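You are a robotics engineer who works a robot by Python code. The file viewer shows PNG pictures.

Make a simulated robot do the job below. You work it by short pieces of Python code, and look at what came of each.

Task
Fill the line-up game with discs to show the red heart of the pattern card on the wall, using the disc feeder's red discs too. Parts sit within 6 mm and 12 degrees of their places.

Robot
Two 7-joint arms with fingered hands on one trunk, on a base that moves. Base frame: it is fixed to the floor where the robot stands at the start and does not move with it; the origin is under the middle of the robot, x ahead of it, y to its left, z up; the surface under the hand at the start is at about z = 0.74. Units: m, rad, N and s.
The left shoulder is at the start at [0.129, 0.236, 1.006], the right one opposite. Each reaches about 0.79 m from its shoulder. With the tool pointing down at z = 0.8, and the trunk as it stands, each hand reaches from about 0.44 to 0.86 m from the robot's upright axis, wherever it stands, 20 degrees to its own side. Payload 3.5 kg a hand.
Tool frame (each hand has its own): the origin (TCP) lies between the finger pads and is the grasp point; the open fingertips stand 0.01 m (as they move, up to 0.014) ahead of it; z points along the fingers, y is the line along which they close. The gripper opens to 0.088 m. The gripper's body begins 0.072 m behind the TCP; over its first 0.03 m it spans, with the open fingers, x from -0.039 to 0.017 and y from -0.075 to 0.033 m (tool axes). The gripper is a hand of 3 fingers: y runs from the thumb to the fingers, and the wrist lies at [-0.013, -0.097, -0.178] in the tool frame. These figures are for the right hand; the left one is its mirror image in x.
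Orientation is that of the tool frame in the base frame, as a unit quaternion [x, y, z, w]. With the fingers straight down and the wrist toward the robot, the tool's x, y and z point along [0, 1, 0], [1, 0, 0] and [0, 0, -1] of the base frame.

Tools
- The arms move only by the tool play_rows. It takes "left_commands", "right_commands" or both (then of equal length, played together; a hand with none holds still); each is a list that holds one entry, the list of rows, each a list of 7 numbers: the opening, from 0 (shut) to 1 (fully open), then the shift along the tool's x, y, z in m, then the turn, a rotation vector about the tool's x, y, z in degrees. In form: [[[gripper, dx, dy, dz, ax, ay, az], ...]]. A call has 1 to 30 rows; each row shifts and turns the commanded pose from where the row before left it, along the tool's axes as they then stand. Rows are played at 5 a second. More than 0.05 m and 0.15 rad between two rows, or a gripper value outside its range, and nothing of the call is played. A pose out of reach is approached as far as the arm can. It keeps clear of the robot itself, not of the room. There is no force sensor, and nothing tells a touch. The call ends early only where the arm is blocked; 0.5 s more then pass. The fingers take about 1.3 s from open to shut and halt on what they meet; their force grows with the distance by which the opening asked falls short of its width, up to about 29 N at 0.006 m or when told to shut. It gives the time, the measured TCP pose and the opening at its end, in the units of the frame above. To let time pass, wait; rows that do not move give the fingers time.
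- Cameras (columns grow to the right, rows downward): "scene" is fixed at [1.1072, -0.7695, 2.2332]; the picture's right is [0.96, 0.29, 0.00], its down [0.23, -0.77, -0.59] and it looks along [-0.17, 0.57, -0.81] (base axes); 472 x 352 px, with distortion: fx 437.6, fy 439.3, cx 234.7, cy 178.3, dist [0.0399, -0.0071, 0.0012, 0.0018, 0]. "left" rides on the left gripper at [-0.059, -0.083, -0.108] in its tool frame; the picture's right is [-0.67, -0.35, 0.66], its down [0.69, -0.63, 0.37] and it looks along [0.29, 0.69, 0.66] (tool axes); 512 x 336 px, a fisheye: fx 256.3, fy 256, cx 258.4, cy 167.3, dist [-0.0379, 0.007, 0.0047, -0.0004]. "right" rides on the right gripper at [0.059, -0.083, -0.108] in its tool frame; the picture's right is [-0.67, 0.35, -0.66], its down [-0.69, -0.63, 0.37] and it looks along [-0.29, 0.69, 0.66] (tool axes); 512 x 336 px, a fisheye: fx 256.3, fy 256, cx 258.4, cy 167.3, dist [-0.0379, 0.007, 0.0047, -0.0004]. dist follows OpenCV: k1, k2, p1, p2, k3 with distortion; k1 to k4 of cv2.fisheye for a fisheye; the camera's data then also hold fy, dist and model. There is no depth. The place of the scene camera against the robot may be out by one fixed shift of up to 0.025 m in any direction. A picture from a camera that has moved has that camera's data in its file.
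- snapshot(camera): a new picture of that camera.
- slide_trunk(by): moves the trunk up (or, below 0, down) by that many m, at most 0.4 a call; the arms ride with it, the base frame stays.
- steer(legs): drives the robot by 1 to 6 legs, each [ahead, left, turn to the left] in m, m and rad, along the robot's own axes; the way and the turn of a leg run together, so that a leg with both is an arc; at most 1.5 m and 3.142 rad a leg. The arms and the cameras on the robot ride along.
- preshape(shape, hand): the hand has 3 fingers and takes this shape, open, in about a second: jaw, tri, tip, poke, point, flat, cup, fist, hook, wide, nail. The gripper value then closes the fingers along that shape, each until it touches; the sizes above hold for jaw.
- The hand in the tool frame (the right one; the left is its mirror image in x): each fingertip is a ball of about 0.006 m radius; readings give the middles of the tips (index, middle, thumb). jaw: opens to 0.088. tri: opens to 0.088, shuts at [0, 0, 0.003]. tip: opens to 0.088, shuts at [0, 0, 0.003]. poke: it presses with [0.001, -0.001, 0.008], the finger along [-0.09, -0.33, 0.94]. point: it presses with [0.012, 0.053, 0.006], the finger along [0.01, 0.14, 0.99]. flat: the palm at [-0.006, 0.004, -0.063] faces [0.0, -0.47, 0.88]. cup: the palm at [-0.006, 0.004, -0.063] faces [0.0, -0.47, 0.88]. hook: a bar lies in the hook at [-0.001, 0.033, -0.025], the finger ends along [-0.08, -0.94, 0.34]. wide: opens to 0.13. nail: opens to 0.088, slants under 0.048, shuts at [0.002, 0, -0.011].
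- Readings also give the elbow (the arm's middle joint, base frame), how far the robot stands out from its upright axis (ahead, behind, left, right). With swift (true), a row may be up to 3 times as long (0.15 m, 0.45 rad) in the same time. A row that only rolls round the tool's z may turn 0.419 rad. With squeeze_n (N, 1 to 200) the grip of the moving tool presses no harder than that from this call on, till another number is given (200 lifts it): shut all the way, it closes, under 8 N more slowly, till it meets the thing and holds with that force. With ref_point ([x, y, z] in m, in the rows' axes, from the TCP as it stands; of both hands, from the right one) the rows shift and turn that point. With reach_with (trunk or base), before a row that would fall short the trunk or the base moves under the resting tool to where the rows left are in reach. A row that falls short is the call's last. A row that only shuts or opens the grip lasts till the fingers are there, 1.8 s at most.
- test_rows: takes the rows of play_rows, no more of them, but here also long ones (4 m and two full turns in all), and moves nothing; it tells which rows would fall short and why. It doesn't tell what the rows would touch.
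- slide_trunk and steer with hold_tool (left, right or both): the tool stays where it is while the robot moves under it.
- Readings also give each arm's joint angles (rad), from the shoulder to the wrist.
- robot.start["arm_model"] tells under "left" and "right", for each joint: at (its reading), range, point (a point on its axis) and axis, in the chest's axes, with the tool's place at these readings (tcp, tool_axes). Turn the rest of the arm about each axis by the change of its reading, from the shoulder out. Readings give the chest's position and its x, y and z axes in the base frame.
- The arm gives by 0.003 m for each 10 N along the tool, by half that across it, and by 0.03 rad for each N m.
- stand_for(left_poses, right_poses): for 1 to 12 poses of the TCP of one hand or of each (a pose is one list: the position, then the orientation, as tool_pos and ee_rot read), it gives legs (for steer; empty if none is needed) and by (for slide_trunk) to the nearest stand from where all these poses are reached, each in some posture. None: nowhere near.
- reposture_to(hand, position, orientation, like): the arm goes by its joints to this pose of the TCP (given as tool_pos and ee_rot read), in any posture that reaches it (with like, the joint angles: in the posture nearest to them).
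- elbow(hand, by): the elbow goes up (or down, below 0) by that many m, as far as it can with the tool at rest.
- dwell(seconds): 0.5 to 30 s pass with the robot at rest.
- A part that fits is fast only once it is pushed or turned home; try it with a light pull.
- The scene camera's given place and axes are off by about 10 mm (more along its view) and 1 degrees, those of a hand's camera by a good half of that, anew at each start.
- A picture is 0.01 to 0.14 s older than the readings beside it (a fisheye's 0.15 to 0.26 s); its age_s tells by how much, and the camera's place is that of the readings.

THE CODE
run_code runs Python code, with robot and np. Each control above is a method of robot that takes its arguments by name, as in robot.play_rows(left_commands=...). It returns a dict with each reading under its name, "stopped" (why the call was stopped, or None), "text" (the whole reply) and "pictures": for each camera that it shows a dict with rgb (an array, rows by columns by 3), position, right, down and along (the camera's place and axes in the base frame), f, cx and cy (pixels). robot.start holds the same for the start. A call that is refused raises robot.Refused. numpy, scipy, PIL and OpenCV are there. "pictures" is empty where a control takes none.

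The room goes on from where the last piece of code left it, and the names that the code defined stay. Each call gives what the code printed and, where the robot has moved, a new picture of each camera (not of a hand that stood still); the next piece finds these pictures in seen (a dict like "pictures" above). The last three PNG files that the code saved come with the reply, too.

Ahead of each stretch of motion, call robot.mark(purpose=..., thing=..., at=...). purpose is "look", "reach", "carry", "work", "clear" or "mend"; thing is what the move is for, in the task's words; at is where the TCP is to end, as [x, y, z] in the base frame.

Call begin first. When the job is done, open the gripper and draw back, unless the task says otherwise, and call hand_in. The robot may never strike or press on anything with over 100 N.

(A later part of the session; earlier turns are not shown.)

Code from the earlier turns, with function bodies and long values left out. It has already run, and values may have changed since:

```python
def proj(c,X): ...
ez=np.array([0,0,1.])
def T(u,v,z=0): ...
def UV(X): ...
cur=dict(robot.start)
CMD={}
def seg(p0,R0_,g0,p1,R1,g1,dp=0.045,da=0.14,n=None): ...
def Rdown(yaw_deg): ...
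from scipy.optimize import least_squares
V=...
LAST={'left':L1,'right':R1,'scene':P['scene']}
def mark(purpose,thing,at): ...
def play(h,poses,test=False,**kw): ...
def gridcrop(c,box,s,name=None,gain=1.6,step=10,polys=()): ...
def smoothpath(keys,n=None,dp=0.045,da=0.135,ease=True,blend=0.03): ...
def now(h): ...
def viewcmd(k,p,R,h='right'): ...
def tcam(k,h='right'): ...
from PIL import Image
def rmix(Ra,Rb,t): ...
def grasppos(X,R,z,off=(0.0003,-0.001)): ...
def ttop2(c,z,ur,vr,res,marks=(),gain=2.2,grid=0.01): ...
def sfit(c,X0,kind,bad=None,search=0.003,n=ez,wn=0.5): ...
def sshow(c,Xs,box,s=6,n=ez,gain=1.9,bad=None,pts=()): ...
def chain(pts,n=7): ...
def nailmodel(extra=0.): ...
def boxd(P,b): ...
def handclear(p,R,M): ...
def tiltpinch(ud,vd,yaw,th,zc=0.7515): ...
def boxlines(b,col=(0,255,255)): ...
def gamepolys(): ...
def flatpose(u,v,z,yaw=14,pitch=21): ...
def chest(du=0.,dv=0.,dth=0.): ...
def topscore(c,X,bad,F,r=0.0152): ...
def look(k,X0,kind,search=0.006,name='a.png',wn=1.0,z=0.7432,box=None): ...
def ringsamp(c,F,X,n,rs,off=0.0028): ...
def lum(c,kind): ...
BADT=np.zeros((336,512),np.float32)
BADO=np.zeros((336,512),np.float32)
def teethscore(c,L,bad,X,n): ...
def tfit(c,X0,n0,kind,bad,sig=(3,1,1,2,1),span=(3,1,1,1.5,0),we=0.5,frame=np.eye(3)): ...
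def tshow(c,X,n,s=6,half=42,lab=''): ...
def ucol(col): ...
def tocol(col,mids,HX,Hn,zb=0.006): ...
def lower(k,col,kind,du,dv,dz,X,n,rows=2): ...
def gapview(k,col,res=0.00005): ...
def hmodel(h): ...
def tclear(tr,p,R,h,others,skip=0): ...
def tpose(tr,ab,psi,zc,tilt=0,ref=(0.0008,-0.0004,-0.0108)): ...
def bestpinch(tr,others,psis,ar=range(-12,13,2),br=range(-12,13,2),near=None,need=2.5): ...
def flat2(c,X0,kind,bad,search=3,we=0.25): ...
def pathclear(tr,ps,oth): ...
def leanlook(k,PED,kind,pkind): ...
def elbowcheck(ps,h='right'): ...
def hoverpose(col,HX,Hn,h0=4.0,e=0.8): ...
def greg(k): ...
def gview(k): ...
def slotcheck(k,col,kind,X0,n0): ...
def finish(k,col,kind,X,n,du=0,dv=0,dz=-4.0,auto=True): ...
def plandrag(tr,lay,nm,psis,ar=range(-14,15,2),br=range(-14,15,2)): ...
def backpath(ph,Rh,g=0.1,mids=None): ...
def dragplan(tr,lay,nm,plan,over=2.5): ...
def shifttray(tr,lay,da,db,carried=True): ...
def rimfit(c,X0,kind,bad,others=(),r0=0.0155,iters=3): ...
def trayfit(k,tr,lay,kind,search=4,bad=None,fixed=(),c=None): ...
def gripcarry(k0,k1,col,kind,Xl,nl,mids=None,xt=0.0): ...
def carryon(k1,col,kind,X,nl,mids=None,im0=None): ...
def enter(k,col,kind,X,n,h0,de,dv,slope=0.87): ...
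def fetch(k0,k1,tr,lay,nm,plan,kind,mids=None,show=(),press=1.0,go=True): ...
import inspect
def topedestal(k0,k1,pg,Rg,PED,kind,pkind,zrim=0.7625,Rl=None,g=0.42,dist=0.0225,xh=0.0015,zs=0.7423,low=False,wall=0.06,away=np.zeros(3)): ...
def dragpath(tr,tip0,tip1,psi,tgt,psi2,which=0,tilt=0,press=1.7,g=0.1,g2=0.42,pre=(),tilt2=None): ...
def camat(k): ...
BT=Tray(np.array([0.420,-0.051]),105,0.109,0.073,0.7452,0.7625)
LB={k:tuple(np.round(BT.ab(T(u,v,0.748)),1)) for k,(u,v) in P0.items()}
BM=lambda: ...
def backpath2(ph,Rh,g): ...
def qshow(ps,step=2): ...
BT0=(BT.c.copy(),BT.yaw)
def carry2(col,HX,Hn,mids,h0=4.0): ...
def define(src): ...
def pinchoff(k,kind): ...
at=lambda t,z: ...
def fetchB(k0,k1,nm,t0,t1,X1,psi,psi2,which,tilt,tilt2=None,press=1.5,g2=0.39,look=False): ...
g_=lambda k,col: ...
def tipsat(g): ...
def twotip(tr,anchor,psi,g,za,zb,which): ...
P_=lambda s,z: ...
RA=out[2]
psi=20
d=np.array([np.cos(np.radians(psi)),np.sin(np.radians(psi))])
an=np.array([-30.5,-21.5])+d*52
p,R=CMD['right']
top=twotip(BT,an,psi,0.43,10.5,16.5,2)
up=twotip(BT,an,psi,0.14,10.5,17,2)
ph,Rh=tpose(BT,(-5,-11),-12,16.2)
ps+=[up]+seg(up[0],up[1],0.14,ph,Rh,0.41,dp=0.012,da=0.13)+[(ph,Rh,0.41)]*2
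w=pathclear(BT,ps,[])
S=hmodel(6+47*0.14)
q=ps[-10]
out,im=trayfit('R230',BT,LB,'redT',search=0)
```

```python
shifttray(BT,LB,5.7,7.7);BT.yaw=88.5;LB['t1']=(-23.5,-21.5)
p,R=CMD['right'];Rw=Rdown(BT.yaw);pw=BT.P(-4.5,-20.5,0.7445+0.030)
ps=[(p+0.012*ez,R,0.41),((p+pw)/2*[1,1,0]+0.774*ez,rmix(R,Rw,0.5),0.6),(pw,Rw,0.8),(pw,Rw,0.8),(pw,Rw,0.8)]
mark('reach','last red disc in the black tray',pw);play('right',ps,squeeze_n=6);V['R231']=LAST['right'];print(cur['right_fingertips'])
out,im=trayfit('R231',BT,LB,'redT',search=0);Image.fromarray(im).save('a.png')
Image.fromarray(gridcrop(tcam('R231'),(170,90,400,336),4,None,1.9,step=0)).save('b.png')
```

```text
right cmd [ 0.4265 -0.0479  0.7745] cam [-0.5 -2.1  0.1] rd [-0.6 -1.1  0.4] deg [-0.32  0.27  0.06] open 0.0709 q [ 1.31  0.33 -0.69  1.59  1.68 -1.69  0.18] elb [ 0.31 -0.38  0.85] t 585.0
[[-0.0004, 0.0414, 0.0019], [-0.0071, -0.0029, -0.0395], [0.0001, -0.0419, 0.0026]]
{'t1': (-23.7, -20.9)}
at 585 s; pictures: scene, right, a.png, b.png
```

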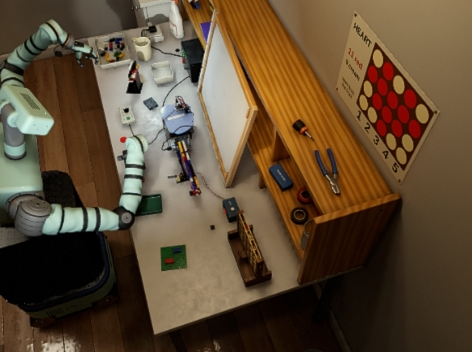

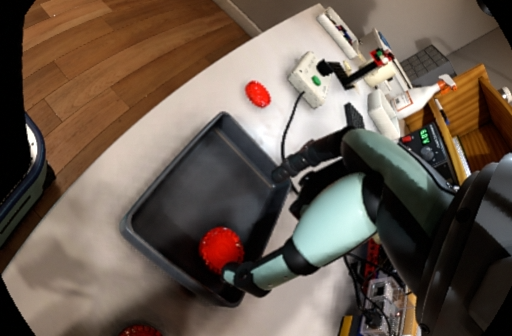

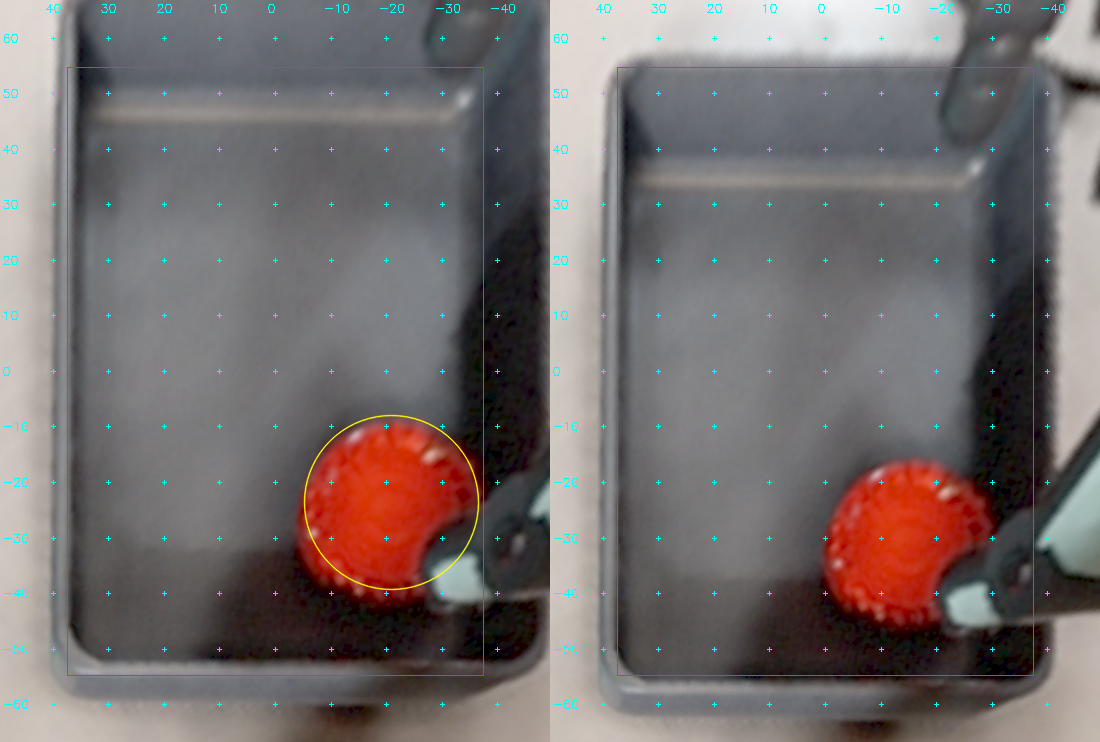

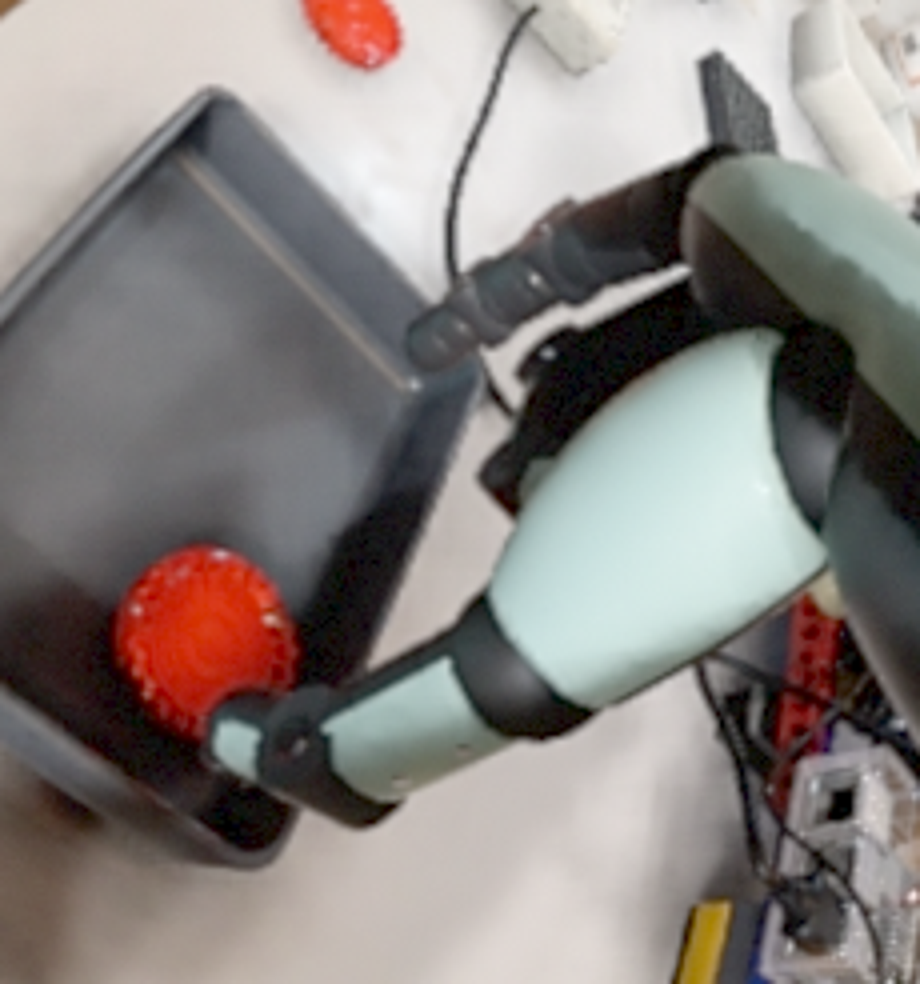

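```python
tc=tcam('R231')
def onx(px,x):
    r_=least_squares(lambda q:proj(tc,np.array([x,q[0],q[1]]))[0]-px,[-0.045,-0.01]).x;return np.round(r_*1000,1)
print(proj(tc,np.array([0,-0.0419,0.0026])))
print('pin',[onx([170+299/4-0.5,90+747/4-0.5],x) for x in(0.005,0.007,0.009)])
tc2=tcam('R230');print('pin nail',[np.round(least_squares(lambda q:proj(tc2,np.array([x,q[0],q[1]]))[0]-[247.5,270.5],[-0.045,-0.01]).x*1000,1) for x in(0.005,0.007,0.009)])
```

```text
[[228.0664345  276.30649802]]
pin [array([-46. , -19.5]), array([-47.3, -22.6]), array([-48.7, -25.7])]
pin nail [array([-42.8, -20. ]), array([-44.3, -23.1]), array([-45.8, -26.1])]
at 585 s; pictures: none, as the robot has not moved
```

```python
Rw=Rdown(BT.yaw);W_=lambda a,b,z,g:(BT.P(a,b,BT.zf+z/1000),Rw,g)
ps=[W_(-4.4,-21.3,20,0.8),W_(-4.4,-21.3,12.5,0.8),W_(-4.4,-21.3,9.6,0.8),W_(-2,-21,9.6,0.75),W_(2.5,-20,9.6,0.68),W_(7,-19,9.6,0.62),W_(9.5,-18.5,9.6,0.57),W_(5.5,-18.5,10.5,0.47),W_(3,-18.5,9,0.41),W_(2,-18.5,5.6,0.41),W_(2,-18.5,5.6,0.41),W_(2,-18.5,5.6,0.41)]
mark('work','push the last red disc to the middle of the black tray',ps[6][0]);play('right',ps);V['R232']=LAST['right'];LB['t1']=(1,-18.5);print(cur['right_fingertips'])
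out,im=trayfit('R232',BT,LB,'redT',search=0);Image.fromarray(im).save('a.png')
```

```text
right cmd [ 0.4247 -0.0413  0.7501] cam [-1.2 -2.7 -0.9] rd [-1.3 -4.2  1.8] deg [-0.33  0.25 -0.08] open 0.0361 q [ 1.26  0.29 -0.7   1.56  1.61 -1.66  0.13] elb [ 0.3  -0.38  0.83] t 587.8
[[0.0016, 0.0231, -0.0115], [-0.0071, -0.0029, -0.0395], [0.0001, -0.0244, -0.0113]]
{'t1': (1.3, -22.6)}
at 588 s; pictures: scene, right, a.png
```

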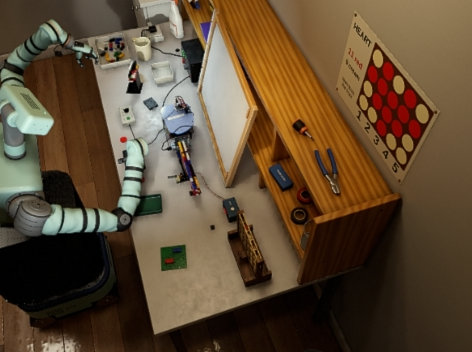

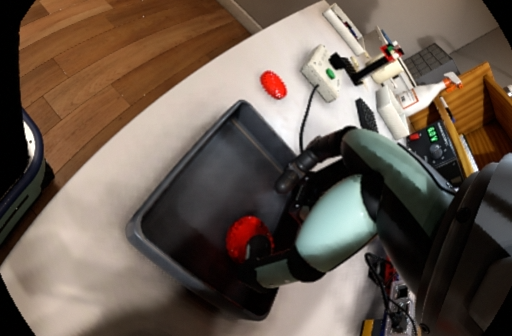

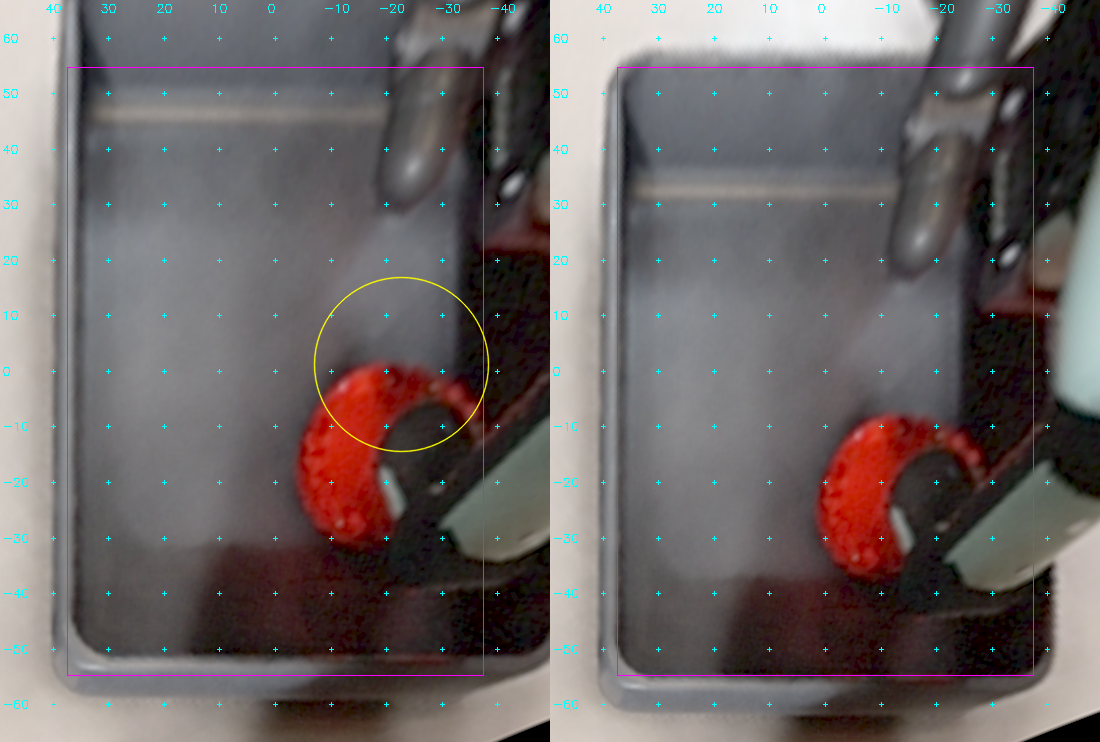

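```python
LB['t1']=(-14.3,-21.5);th=(0,-0.0419,0.0026)
U_=lambda a,b,z,g=0.8,t=-13:tpose(BT,(a,b),0,z,t,th)+(g,)
p,R=CMD['right'];ph,Rh=tpose(BT,(3,-20.5),2,16.2)
a_=U_(-38.5,-22,20)
ps=[(p+0.014*ez,R,0.45),((p+a_[0])/2*[1,1,0]+(a_[0][2]+0.002)*ez,rmix(R,a_[1],0.55),0.65),a_,a_,U_(-38.3,-22,11),U_(-38,-22,7.3),U_(-31,-21.8,7.3),U_(-23,-21.5,7.3),U_(-18.5,-21.3,7.3),U_(-18.5,-21.3,7.3),U_(-24,-21.3,17,0.72)]
q=ps[-1];ps+=[((q[0]+ph)/2*[1,1,0]+(q[0][2]-0.004)*ez,rmix(q[1],Rh,0.55),0.55),(ph+0.008*ez,Rh,0.41),(ph,Rh,0.41),(ph,Rh,0.41),(ph,Rh,0.41)]
for p_,R_,g in ps:
    h=6+45*g;zt=np.interp(g,[0.54,0.77],[-11,2.3]);print(round(g,2),[np.round(np.r_[BT.ab(p_+R_.apply([0,s*h/1000,zt/1000])),((p_+R_.apply([0,s*h/1000,zt/1000]))[2]-BT.zf)*1000],1).tolist() for s in(-1,1)])
elbowcheck(ps);print(play('right',ps,test=True))
```

```text
0.45 [[-24.2, -18.5, 30.6], [28.2, -18.5, 30.6]]
0.65 [[-33.7, -20.3, 34.2], [36.3, -20.3, 42.9]]
0.8 [[-38.7, -22.0, 20.3], [43.2, -22.0, 39.2]]
0.8 [[-38.7, -22.0, 20.3], [43.2, -22.0, 39.2]]
0.8 [[-38.5, -22.0, 11.3], [43.4, -22.0, 30.2]]
0.8 [[-38.2, -22.0, 7.6], [43.7, -22.0, 26.5]]
0.8 [[-31.2, -21.8, 7.6], [50.7, -21.8, 26.5]]
0.8 [[-23.2, -21.5, 7.6], [58.7, -21.5, 26.5]]
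0.8 [[-18.7, -21.3, 7.6], [63.2, -21.3, 26.5]]
0.8 [[-18.7, -21.3, 7.6], [63.2, -21.3, 26.5]]
0.72 [[-21.3, -21.3, 20.9], [53.5, -21.3, 38.2]]
0.55 [[-21.8, -21.9, 32.2], [39.4, -20.7, 38.5]]
0.41 [[-21.0, -22.1, 24.4], [27.9, -20.4, 24.4]]
0.41 [[-21.0, -22.1, 16.4], [27.9, -20.4, 16.4]]
0.41 [[-21.0, -22.1, 16.4], [27.9, -20.4, 16.4]]
0.41 [[-21.0, -22.1, 16.4], [27.9, -20.4, 16.4]]
arm axis to table 0.085 at row 5 [ 0.28 -0.39  0.81] end elbow [ 0.3  -0.37  0.84] miss 0.0000 joint room 0.64
every row is in reach
right fingertips at the last pose, as now bent (base frame): [[0.356, 0.233, 0.762], [0.378, 0.216, 0.791], [0.386, 0.194, 0.762]]
at 588 s; pictures: scene
```

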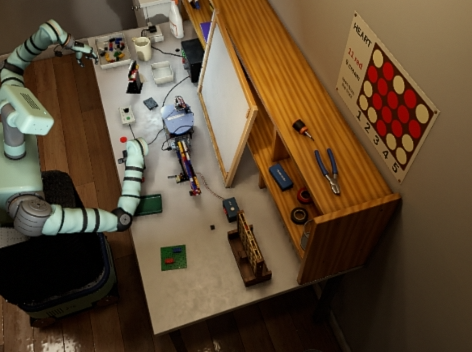

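```python
mark('work','push the last red disc to the middle of the black tray',ps[8][0]);play('right',ps);V['R233']=LAST['right'];LB['t1']=(3,-21)
out,im=trayfit('R233',BT,LB,'redT',search=0);Image.fromarray(im).save('a.png')
```

```text
right cmd [ 0.4275 -0.04    0.7499] cam [-0.5 -5.4  0.2] rd [-0.7 -2.5  0.5] deg [-0.14  0.09  0.16] open 0.0352 q [ 1.27  0.29 -0.69  1.53  1.64 -1.66  0.07] elb [ 0.3  -0.38  0.84] t 591.5
{'t1': (4.4, -21.5)}
at 591 s; pictures: scene, a.png
```

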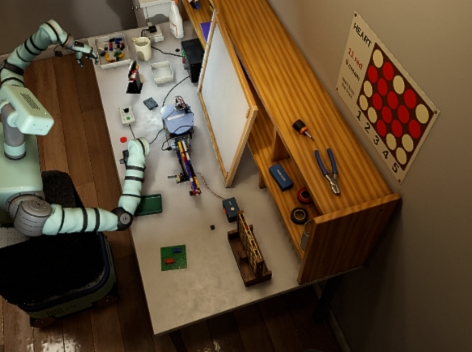

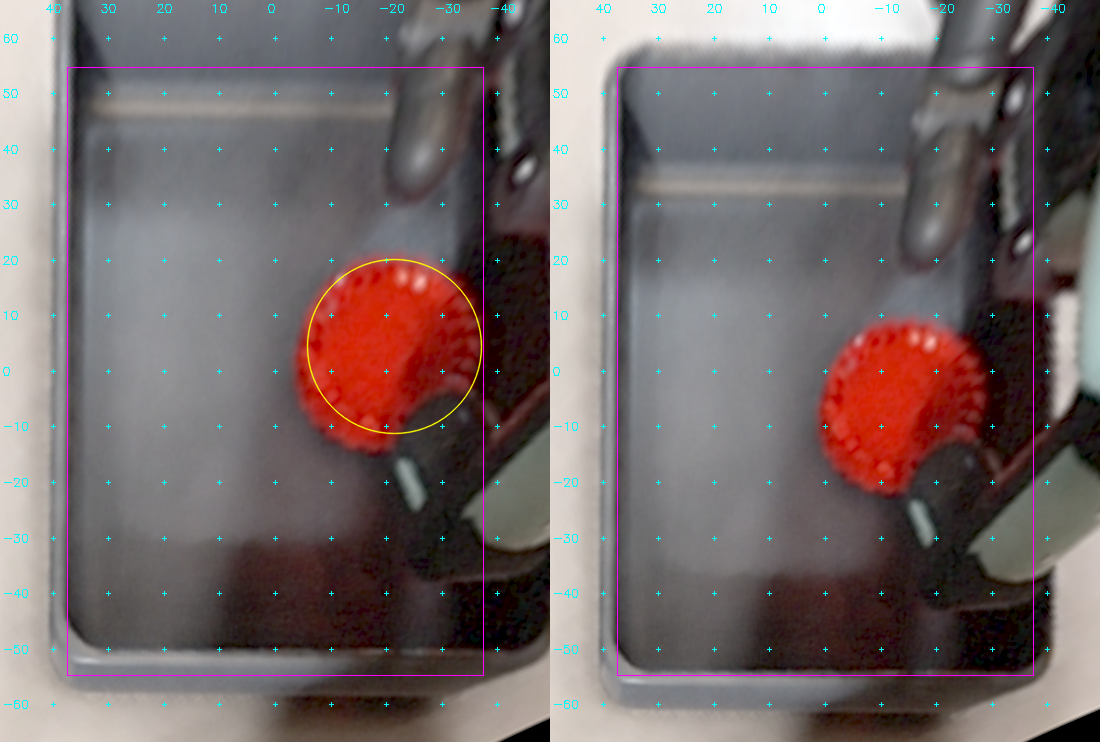

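```python
LB.update(out);print(tclear(BT,*tpose(BT,LB['t1'],4,5.8),24.3,[]),UV(RA))
pg,Rg=tpose(BT,np.array(LB['t1'])+(-0.3,0),4,4.7,ref=(0.0012,-0.0004,-0.0106))
out=topedestal('R234','R235',pg,Rg,RA,'red','red',Rl=Rdown(66),g=0.41,wall=0.087,away=T(-0.003,0,0))
```

```text
[1.9] [ 0.41532768 -0.15067768  0.7432    ]
right cmd [ 0.4289 -0.0389  0.7386] cam [-1.6 -3.2 -0.2] rd [-1.4 -2.3  0.7] deg [-0.1   0.08  0.08] open 0.027 q [ 1.26  0.27 -0.7   1.5   1.64 -1.65  0.01] elb [ 0.3  -0.37  0.83] t 593.8
[[0.0014, 0.0186, -0.0101], [-0.0083, -0.0023, -0.0461], [0.0011, -0.0213, -0.0118]] disc at [  3.   -0.5 -11.2]
right cmd [ 0.437  -0.1599  0.7364] cam [-1.6 -4.1 -0.6] rd [-1.1 -2.4  2.4] deg [-0.34  0.17  0.12] open 0.0406 q [ 1.03  0.57 -0.59  1.89  1.48 -1.64  0.42] elb [ 0.26 -0.48  0.81] t 597.1
[[0.0, 0.0259, -0.0097], [-0.0081, -0.0029, -0.0393], [-0.0004, -0.0268, -0.0109]]
az 184.1 L 19.8
stand [25.3 -2.  -6.8] lean [  3.9  -0.4 -11.4] [ 0.3  -0.02  0.95] teeth [  3.9  -0.9 -11.2] [ 0.33 -0.02  0.94] 0.33
at 597 s; pictures: scene, right, a.png
```

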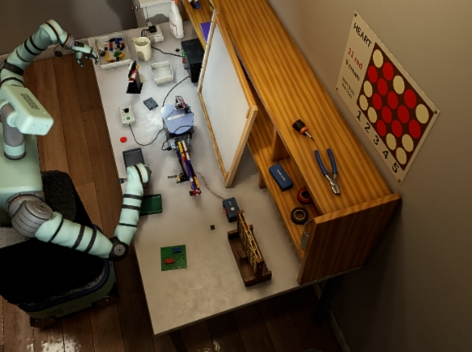

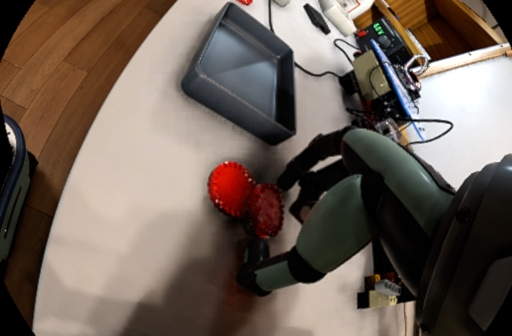

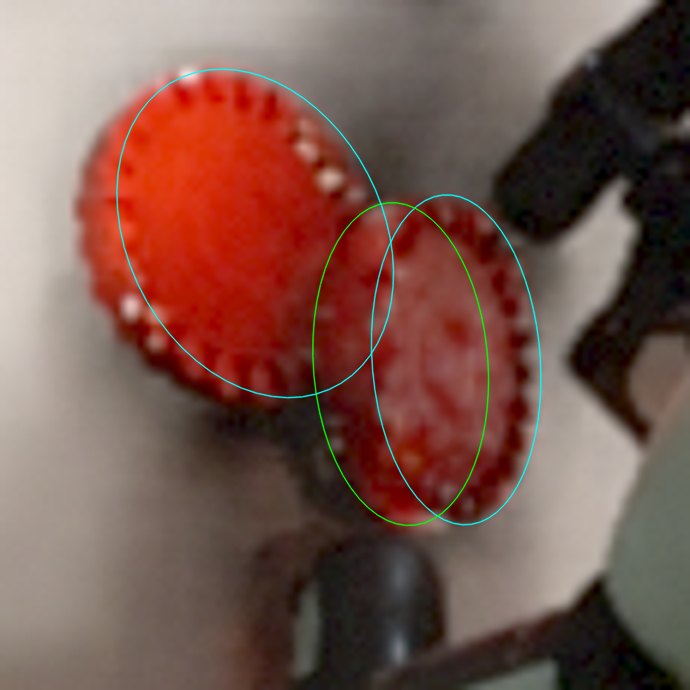

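```python
RA=out[2];LB.pop('t1')
out2=gripcarry('R236','R237',4,'red',out[0],out[1],xt=0.0012)
```

```text
right cmd [ 0.4344 -0.159   0.7364] cam [-1.4 -2.6 -0.1] rd [ 0.  -0.9  2. ] deg [-0.29  0.1   0.24] open 0.0258 q [ 1.03  0.57 -0.6   1.9   1.47 -1.64  0.43] elb [ 0.26 -0.48  0.81] t 599.0
gripped [ 0.2  0.4 -9.8] [ 0.3  -0.04  0.95] [[0.0016, 0.0188, -0.0102], [-0.0072, -0.0036, -0.0447], [0.0004, -0.0202, -0.011]] off -0.8
arm axis to table 0.103 at row 0 [ 0.27 -0.48  0.82] end elbow [ 0.3  -0.48  0.88] miss 0.0000 joint room 0.28
right cmd [ 0.7234 -0.6807  0.9421] cam [ 0.3 -0.9  0.4] rd [ 1.1 -0.5  1.9] deg [-0.28  0.39  0.11] open 0.0264 q [ 1.28  0.54  0.53  1.01 -0.25 -0.9   2.02] elb [ 0.3  -0.48  0.88] t 605.1
R237 disc [ -0.6   0.4 -10.1] [ 0.28 -0.05  0.96] tips [[1.0, 17.6, -10.7], [0.4, -20.2, -11.0]] | vs slot: bottom [-5.9 -0.6  5.7] tips [-6.   1.3 22.8] n [ 1.    0.01 -0.01] tcp-cmd [-0.6 -0.7 -0.1] 20 [-1.2  1.2 -1. ]
lands at -0.8
at 605 s; pictures: scene, right, a.png
```

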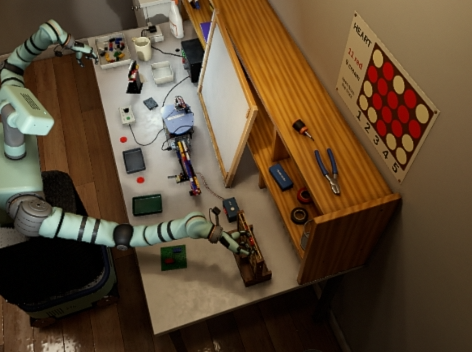

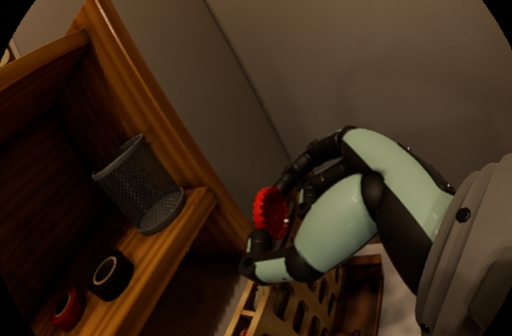

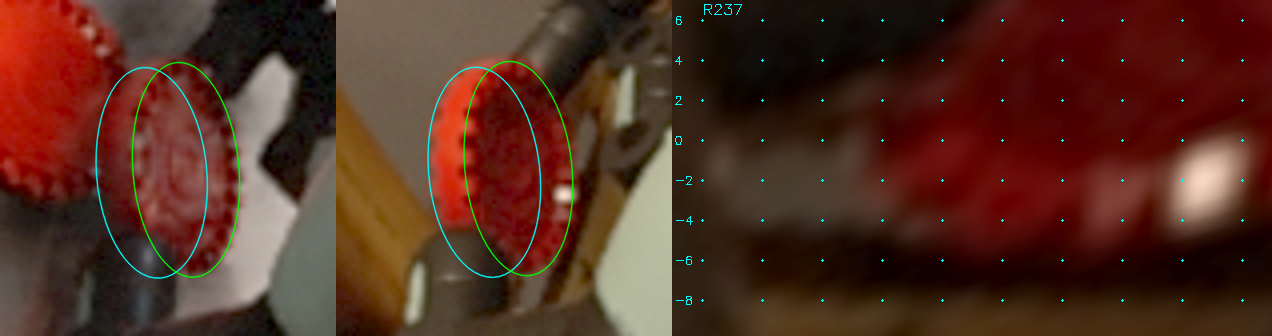

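```python
X,n,bot,tip=out2
res=enter('R238',4,'red',X,n,5.7,2.3,0.3)
```

```text
right cmd [ 0.7314 -0.6804  0.9338] cam [ 0.7 -1.2  0.7] rd [ 0.8 -0.   1.1] deg [-0.21  0.36  0.11] open 0.0264 q [ 1.29  0.54  0.52  0.94 -0.29 -0.85  2.05] elb [ 0.31 -0.48  0.88] t 605.9
R238 disc [ -0.3   1.4 -10.2] [ 0.27 -0.03  0.96] tips [[1.0, 17.6, -10.7], [0.4, -20.2, -11.0]] | vs slot: bottom [ 2.6 -0.5 -1.6] tips [ 2.8  2.3 15.2] n [ 1.   -0.01 -0.03] tcp-cmd [0.2 0.1 0.6] 25 [-0.4  1.8 -0.1]
tips, disc, arm gave [ 0.   0.2 -0.3] free True
right cmd [ 0.7312 -0.6804  0.9298] cam [ 0.1 -2.1  0. ] rd [-0.6  0.7  2.4] deg [-0.22  0.34  0.14] open 0.0264 q [ 1.29  0.54  0.52  0.94 -0.3  -0.84  2.05] elb [ 0.3  -0.48  0.88] t 606.7
R238f disc [ -0.1   2.  -10.3] [0.27 0.01 0.96] tips [[1.0, 17.6, -10.7], [0.4, -20.2, -11.0]] | vs slot: bottom [ 2.4 -1.8 -5.3] tips [ 2.6  1.6 11.3] n [ 1.   -0.05 -0.02] tcp-cmd [ 0.3 -0.6  0.7] 26 [ 0.6  1.2 -0.3]
tips, disc, arm gave [0.  0.2 0.3] free True
{1: ['c', 'c'], 2: ['c', 'r', 'r', 'r'], 3: ['r', 'r', 'r', 'c'], 4: ['c', 'r', 'r', 'r'], 5: ['c', 'c']}
at 608 s; pictures: scene, right, b.png, a.png
```

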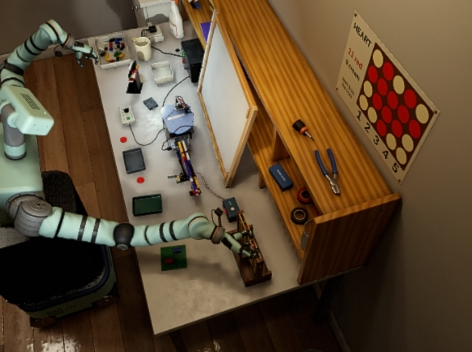

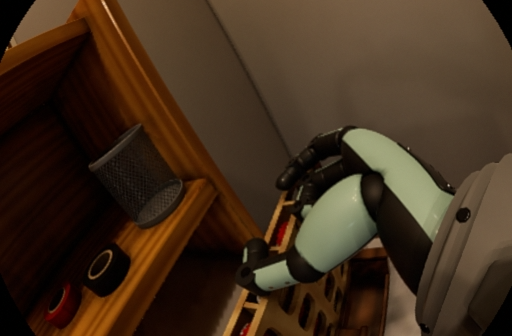

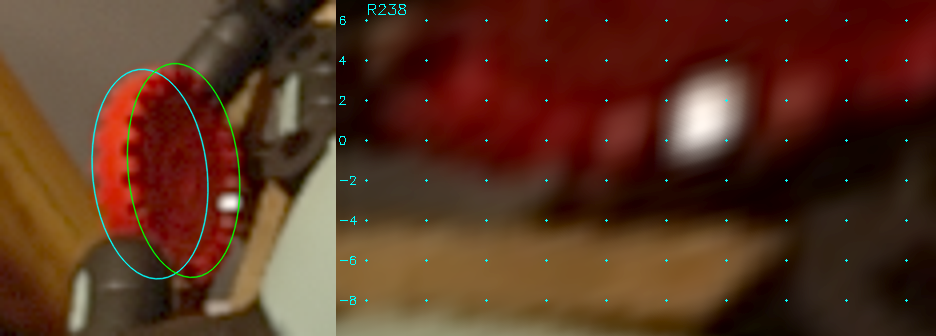

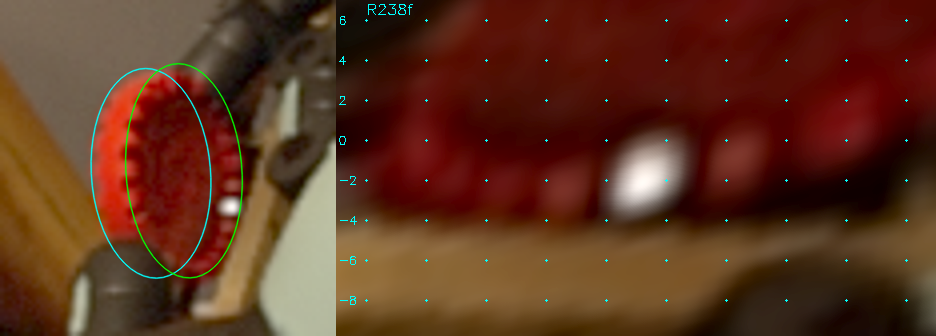

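```python
for k in('R229','R230','R231','R233'):
    c=camat(k);X=sfit(c,T(0.385,0.092,0.7432),'red',None,search=0.008,wn=1);print(k,np.round(UV(X),4))
Image.fromarray(ttop2(camat('R231'),0.742,(0.32,0.54),(0.0,0.26),0.0004)).save('a.png')
RC=X;Rg=Rdown(55);ph=grasppos(RC,Rg,0.752,(0.0012,-0.0004))
ps=backpath2(ph,Rg,0.42);print(len(ps));elbowcheck(ps);qshow(ps,3)
```

```text
R229 [0.3858 0.0918 0.7432]
R230 [0.3839 0.0881 0.7432]
R231 [0.3846 0.0914 0.7432]
R233 [0.3846 0.0907 0.7432]
29
arm axis to table 0.119 at row 2 [ 0.26 -0.51  0.84] end elbow [ 0.29 -0.27  0.86] miss 0.0000 joint room 0.35
[ 0.718 -0.68   0.94 ] [ 1.25  0.54  0.53  1.03 -0.21 -0.89  1.97] [ 0.3  -0.48  0.87] [ 0.55 -0.58  0.98]
[ 0.657 -0.67   0.94 ] [ 0.98  0.65  0.5   1.4   0.42 -1.06  1.47] [ 0.24 -0.53  0.83] [ 0.47 -0.62  0.99]
[ 0.599 -0.627  0.919] [ 0.74  0.77  0.46  1.65  0.87 -1.19  1.2 ] [ 0.18 -0.57  0.81] [ 0.41 -0.62  0.98]
[ 0.547 -0.571  0.899] [ 0.58  0.89  0.42  1.83  1.2  -1.32  1.01] [ 0.14 -0.61  0.82] [ 0.37 -0.61  0.99]
[ 0.508 -0.489  0.879] [ 0.58  0.99  0.27  2.    1.41 -1.47  0.94] [ 0.14 -0.62  0.84] [ 0.36 -0.55  1.01]
[ 0.468 -0.407  0.859] [ 0.72  1.08  0.01  2.12  1.58 -1.64  0.95] [ 0.17 -0.63  0.87] [ 0.36 -0.47  1.02]
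[ 0.445 -0.283  0.84 ] [ 1.05  0.94 -0.39  2.16  1.6  -1.8   1.05] [ 0.24 -0.57  0.88] [ 0.37 -0.35  1.01]
[ 0.423 -0.155  0.828] [ 1.27  0.65 -0.67  2.07  1.5  -1.89  1.19] [ 0.3  -0.48  0.87] [ 0.36 -0.23  1.01]
[ 0.401 -0.027  0.818] [ 1.42  0.31 -0.83  1.83  1.35 -1.86  1.21] [ 0.32 -0.37  0.87] [ 0.35 -0.11  1.  ]
[0.386 0.086 0.773] [ 1.48  0.   -0.94  1.43  1.13 -1.61  1.01] [ 0.3  -0.27  0.87] [ 0.34 -0.    0.95]
[0.386 0.09  0.752] [ 1.45 -0.01 -0.96  1.39  1.08 -1.55  0.98] [ 0.29 -0.27  0.86] [0.34 0.   0.93]
at 608 s; pictures: a.png
```

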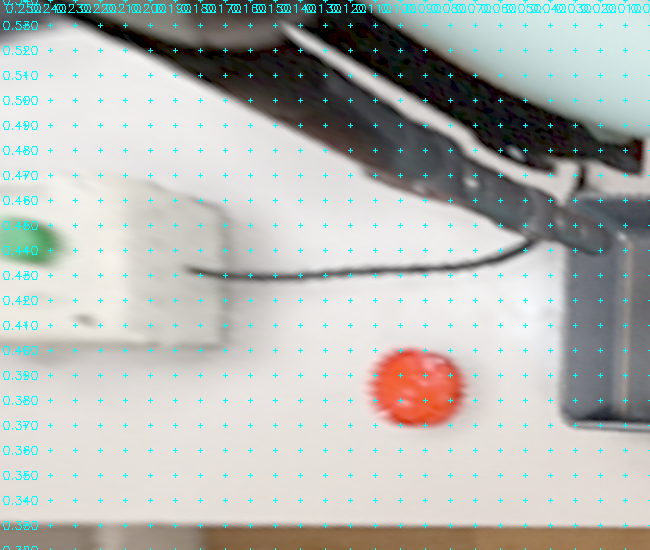

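```python
RC=T(0.3848,0.091,0.7432);ph=grasppos(RC,Rg,0.748,(0.0012,-0.0004));ps=backpath2(ph,Rg,0.42)
t=play('right',ps,test=True);print(t[:100])
if t.startswith('every') and len(ps)<=30:
    mark('reach','loose red disc',ph);play('right',ps+[ps[-1]]*(30-len(ps)>0),squeeze_n=6);V['R239']=LAST['right']
    c=viewcmd('R239',*CMD['right']);X=sfit(c,RC,'red',BADO>0,search=0.005,wn=1);X2=rimfit(c,X,'redT',BADT);print(UV(X),UV(X2))
    uv=proj(c,X)[0].astype(int);Image.fromarray(sshow(c,[X2],(uv[0]-45,uv[1]-45,uv[0]+45,uv[1]+45),5)).save('a.png')
```

```text
every row is in reach
right fingertips at the last pose, as now bent (base frame): [[0.259, 0.322, 0
right cmd [0.386  0.0906 0.748 ] cam [-1.3 -1.1 -0.2] rd [-0.6  0.7  2.2] deg [-0.16  0.04 -0.09] open 0.0372 q [ 1.49  0.03 -1.02  1.42  1.11 -1.52  1.03] elb [ 0.3  -0.28  0.87] t 616.2
[0.38586235 0.09209589 0.7432    ] [0.38567256 0.09242315 0.7432    ]
at 616 s; pictures: scene, right, a.png
```

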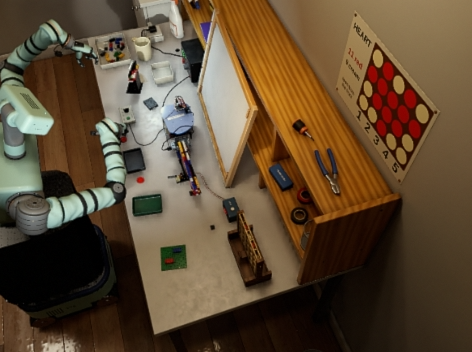

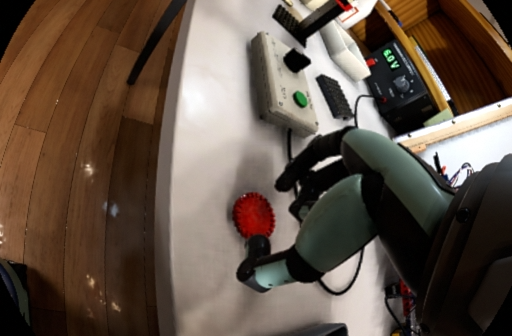

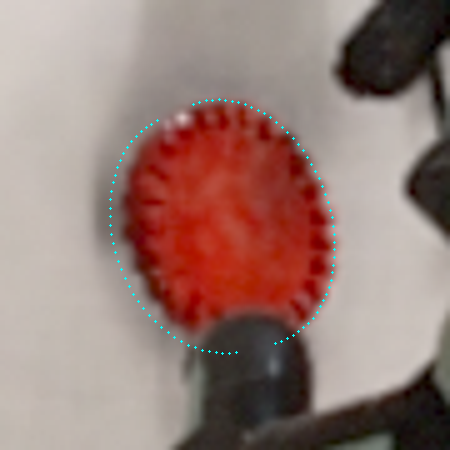

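```python
define(inspect.getsource(topedestal).replace("np.ceil(L/0.04)","np.ceil(L/0.044)"))
RC=T(0.3860,0.0922,0.7432);pg=grasppos(RC,Rg,0.7342,(0.0012,-0.0004))
out=topedestal('R240','R241',pg,Rg,RA,'red','red',Rl=Rdown(50),g=0.42,wall=0.215)
```

```text
right cmd [0.3872 0.0918 0.7342] cam [-1.4 -2.7  0.1] rd [-0.7 -1.7  1.9] deg [-0.2   0.01 -0.11] open 0.0268 q [ 1.47  0.02 -1.03  1.4   1.08 -1.48  1.01] elb [ 0.3  -0.28  0.87] t 618.4
[[0.0015, 0.0192, -0.0096], [-0.0071, -0.0032, -0.0449], [0.0006, -0.0211, -0.0105]] disc at [ 3.3 -0.5 -8.1]
OFF CENTRE
at 618 s; pictures: scene, right, a.png
```

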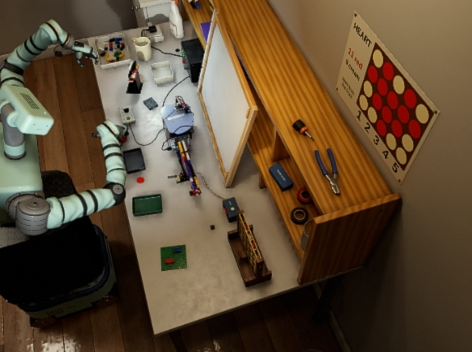

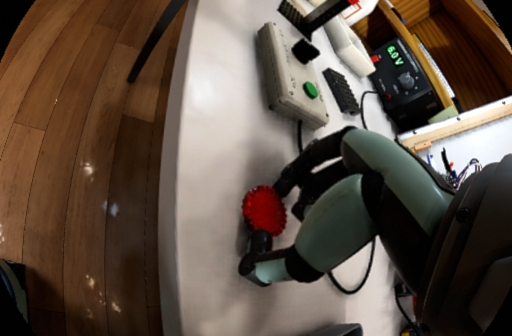

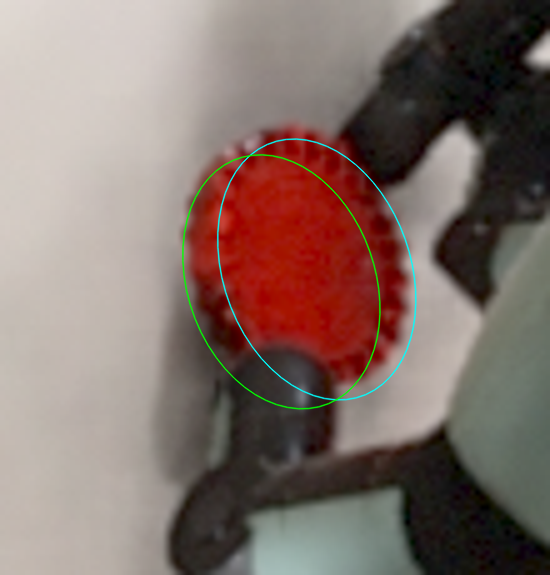

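```python
p,R=CMD['right'];pg=p+R.apply([0.0021,0,0])-0.0006*ez
mark('mend','centre the pinch on the red disc',pg)
play('right',[(p,R,0.40),(pg*0.5+p*0.5+0.0028*ez,R,0.40),(pg+0.0022*ez,R,0.40),(pg,R,0.40),(pg,R,0),(pg,R,0)],squeeze_n=6);V['R241']=LAST['right'];o=pinchoff('R241','red')*1000;print(cur['right_fingertips'],o)
if abs(o[0]-1.2)<1.4 and 0.0245<cur['right_opening']<0.031: out=topedestal('R241','R242',pg,Rg,RA,'red','red',Rl=Rdown(50),wall=0.215,held=True)
```

```text
right cmd [0.3855 0.093  0.7336] cam [-1.2 -3.5  0.9] rd [-1.  -1.6  2.1] deg [-0.22  0.01 -0.08] open 0.028 q [ 1.46  0.02 -1.04  1.4   1.08 -1.48  1.01] elb [ 0.3  -0.28  0.87] t 621.1
[[0.0011, 0.0185, -0.0102], [-0.0069, -0.0034, -0.0461], [0.001, -0.0207, -0.0123]] [ 2.52404196 -0.5        -9.83471943]
right cmd [ 0.4313 -0.1662  0.7364] cam [-0.4 -2.3  0.7] rd [-0.3 -1.8  1.5] deg [-0.15  0.06  0.17] open 0.0407 q [ 1.14  0.74 -0.82  2.    1.3  -1.49  0.85] elb [ 0.27 -0.51  0.85] t 625.1
[[0.0001, 0.0258, -0.0106], [-0.0067, -0.0032, -0.0398], [-0.0004, -0.0263, -0.0104]]
az 187.4 L 20.6
stand [23.5 -3.6 -6.8] lean [  1.5  -0.7 -11.3] [ 0.29 -0.04  0.96] teeth [  1.7  -0.7 -11.2] [ 0.28 -0.08  0.96] 0.36
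at 625 s; pictures: scene, right, a.png
```

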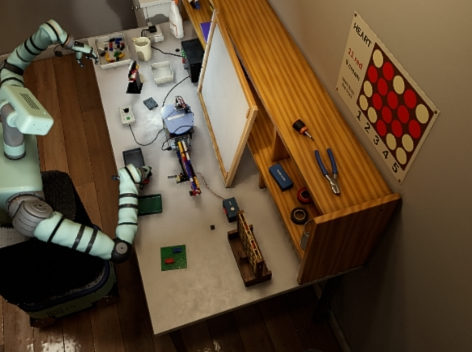

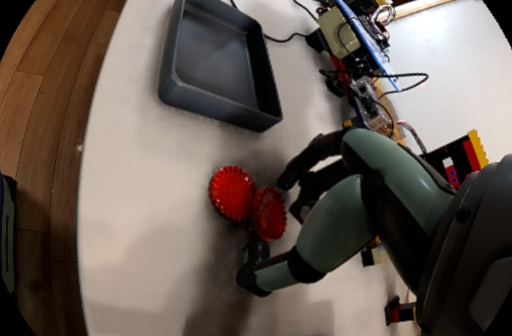

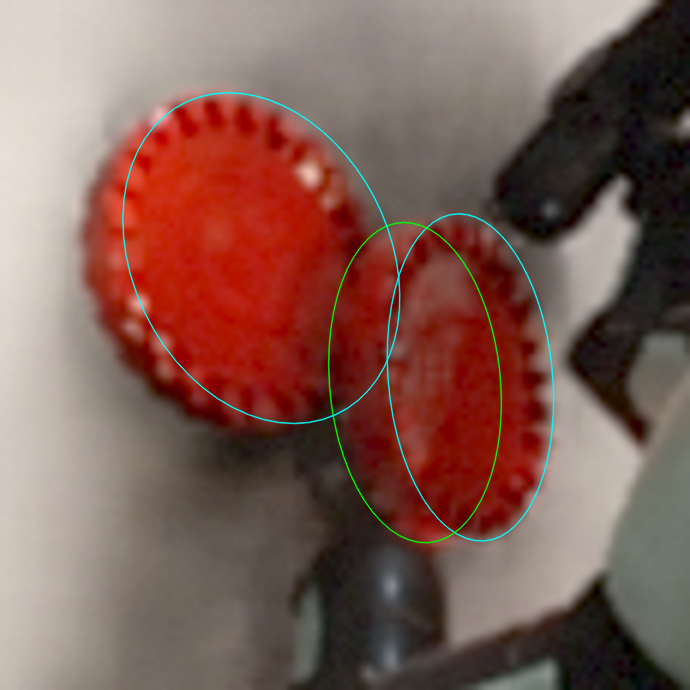

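```python
RA=out[2];print(UV(RA))
out2=gripcarry('R243','R244',1,'red',out[0],out[1],xt=0.0014)
```

```text
[ 0.41096828 -0.15380955  0.7432    ]
right cmd [ 0.4313 -0.1662  0.7364] cam [-0.4 -2.3  0.7] rd [-0.3 -1.8  1.5] deg [-0.11  0.11  0.1 ] open 0.0266 q [ 1.14  0.74 -0.82  2.    1.3  -1.49  0.85] elb [ 0.27 -0.51  0.85] t 626.5
gripped [  0.7  -0.4 -10.2] [ 0.28 -0.05  0.96] [[0.0012, 0.0195, -0.0101], [-0.0074, -0.0026, -0.0451], [0.0013, -0.0206, -0.0114]] off -0.5
arm axis to table 0.107 at row 19 [ 0.26 -0.49  0.82] end elbow [ 0.29 -0.47  0.86] miss 0.0000 joint room 0.27
right cmd [ 0.7239 -0.5721  0.9417] cam [ 1.6 -2.4  0.6] rd [-0.  -0.7  1.3] deg [-0.24  0.15  0.38] open 0.026 q [ 1.19  0.53  0.13  1.22 -0.16 -1.25  2.48] elb [ 0.29 -0.47  0.85] t 632.1
R244 disc [ 1.1  0.4 -9.5] [ 0.28 -0.05  0.96] tips [[1.8, 19.5, -9.6], [1.3, -20.6, -11.4]] | vs slot: bottom [-5.9 -5.7  7.3] tips [-6.8 -4.6 23.7] n [ 1. -0.  0.] tcp-cmd [-1.7 -5.7  0.7] 19 [-2.4 -2.9 -0. ]
lands at 0.6
at 632 s; pictures: scene, right, a.png
```

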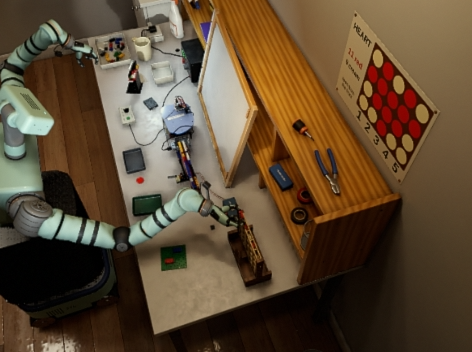

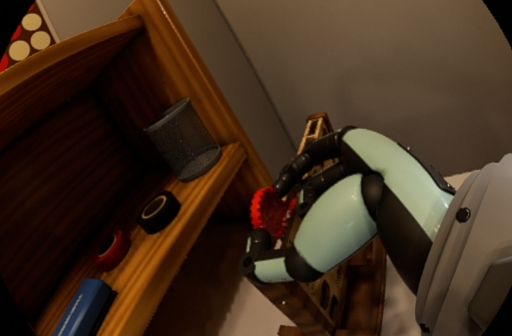

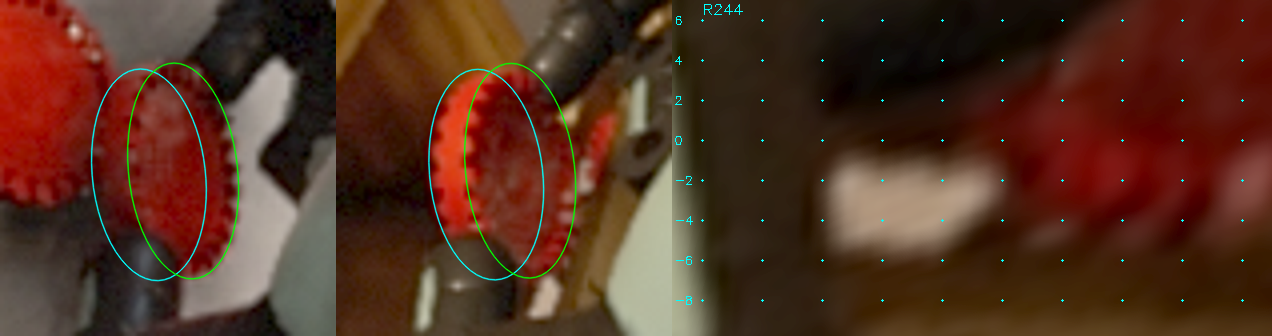

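```python
X,n,bot,tip=out2
res=enter('R245',1,'red',X,n,6.8,1.0,1.5)
```

```text
right cmd [ 0.7316 -0.5706  0.9323] cam [-1.1 -1.6 -0.9] rd [-0.8 -0.4  1.8] deg [-0.24  0.22  0.34] open 0.026 q [ 1.2   0.52  0.11  1.17 -0.19 -1.21  2.51] elb [ 0.3  -0.47  0.86] t 633.1
R245 disc [ 1.2  0.1 -9.9] [ 0.28 -0.04  0.96] tips [[1.8, 19.5, -9.6], [1.3, -20.6, -11.4]] | vs slot: bottom [ 1.6 -2.5 -3.4] tips [ 1.1 -1.6 12.8] n [ 1.   -0.01  0.  ] tcp-cmd [-1.5 -4.3 -0.8] 27 [-0.4 -2.1 -1.1]
tips, disc, arm gave [ 0.   0.1 -0.5] free True
right cmd [ 0.7314 -0.5706  0.9283] cam [ 0.4 -1.2 -0.2] rd [ 0.3 -1.1  1.2] deg [-0.22  0.19  0.39] open 0.026 q [ 1.2   0.52  0.11  1.17 -0.2  -1.21  2.51] elb [ 0.29 -0.47  0.85] t 633.8
R245f disc [ 1.4  0.1 -9.9] [ 0.3  -0.02  0.95] tips [[1.8, 19.5, -9.6], [1.3, -20.6, -11.4]] | vs slot: bottom [ 2.2 -2.6 -6.5] tips [ 1.3 -1.7  9.5] n [ 1.   -0.02  0.03] tcp-cmd [-1.1 -4.3 -0.2] 26 [-1.3 -2.  -0.4]
tips, disc, arm gave [0.  0.2 0. ] free True
{1: ['c', 'c', 'r'], 2: ['c', 'r', 'r', 'r'], 3: ['r', 'r', 'r', 'c'], 4: ['c', 'r', 'r', 'r'], 5: ['c', 'c']}
at 635 s; pictures: scene, right, b.png, a.png
```

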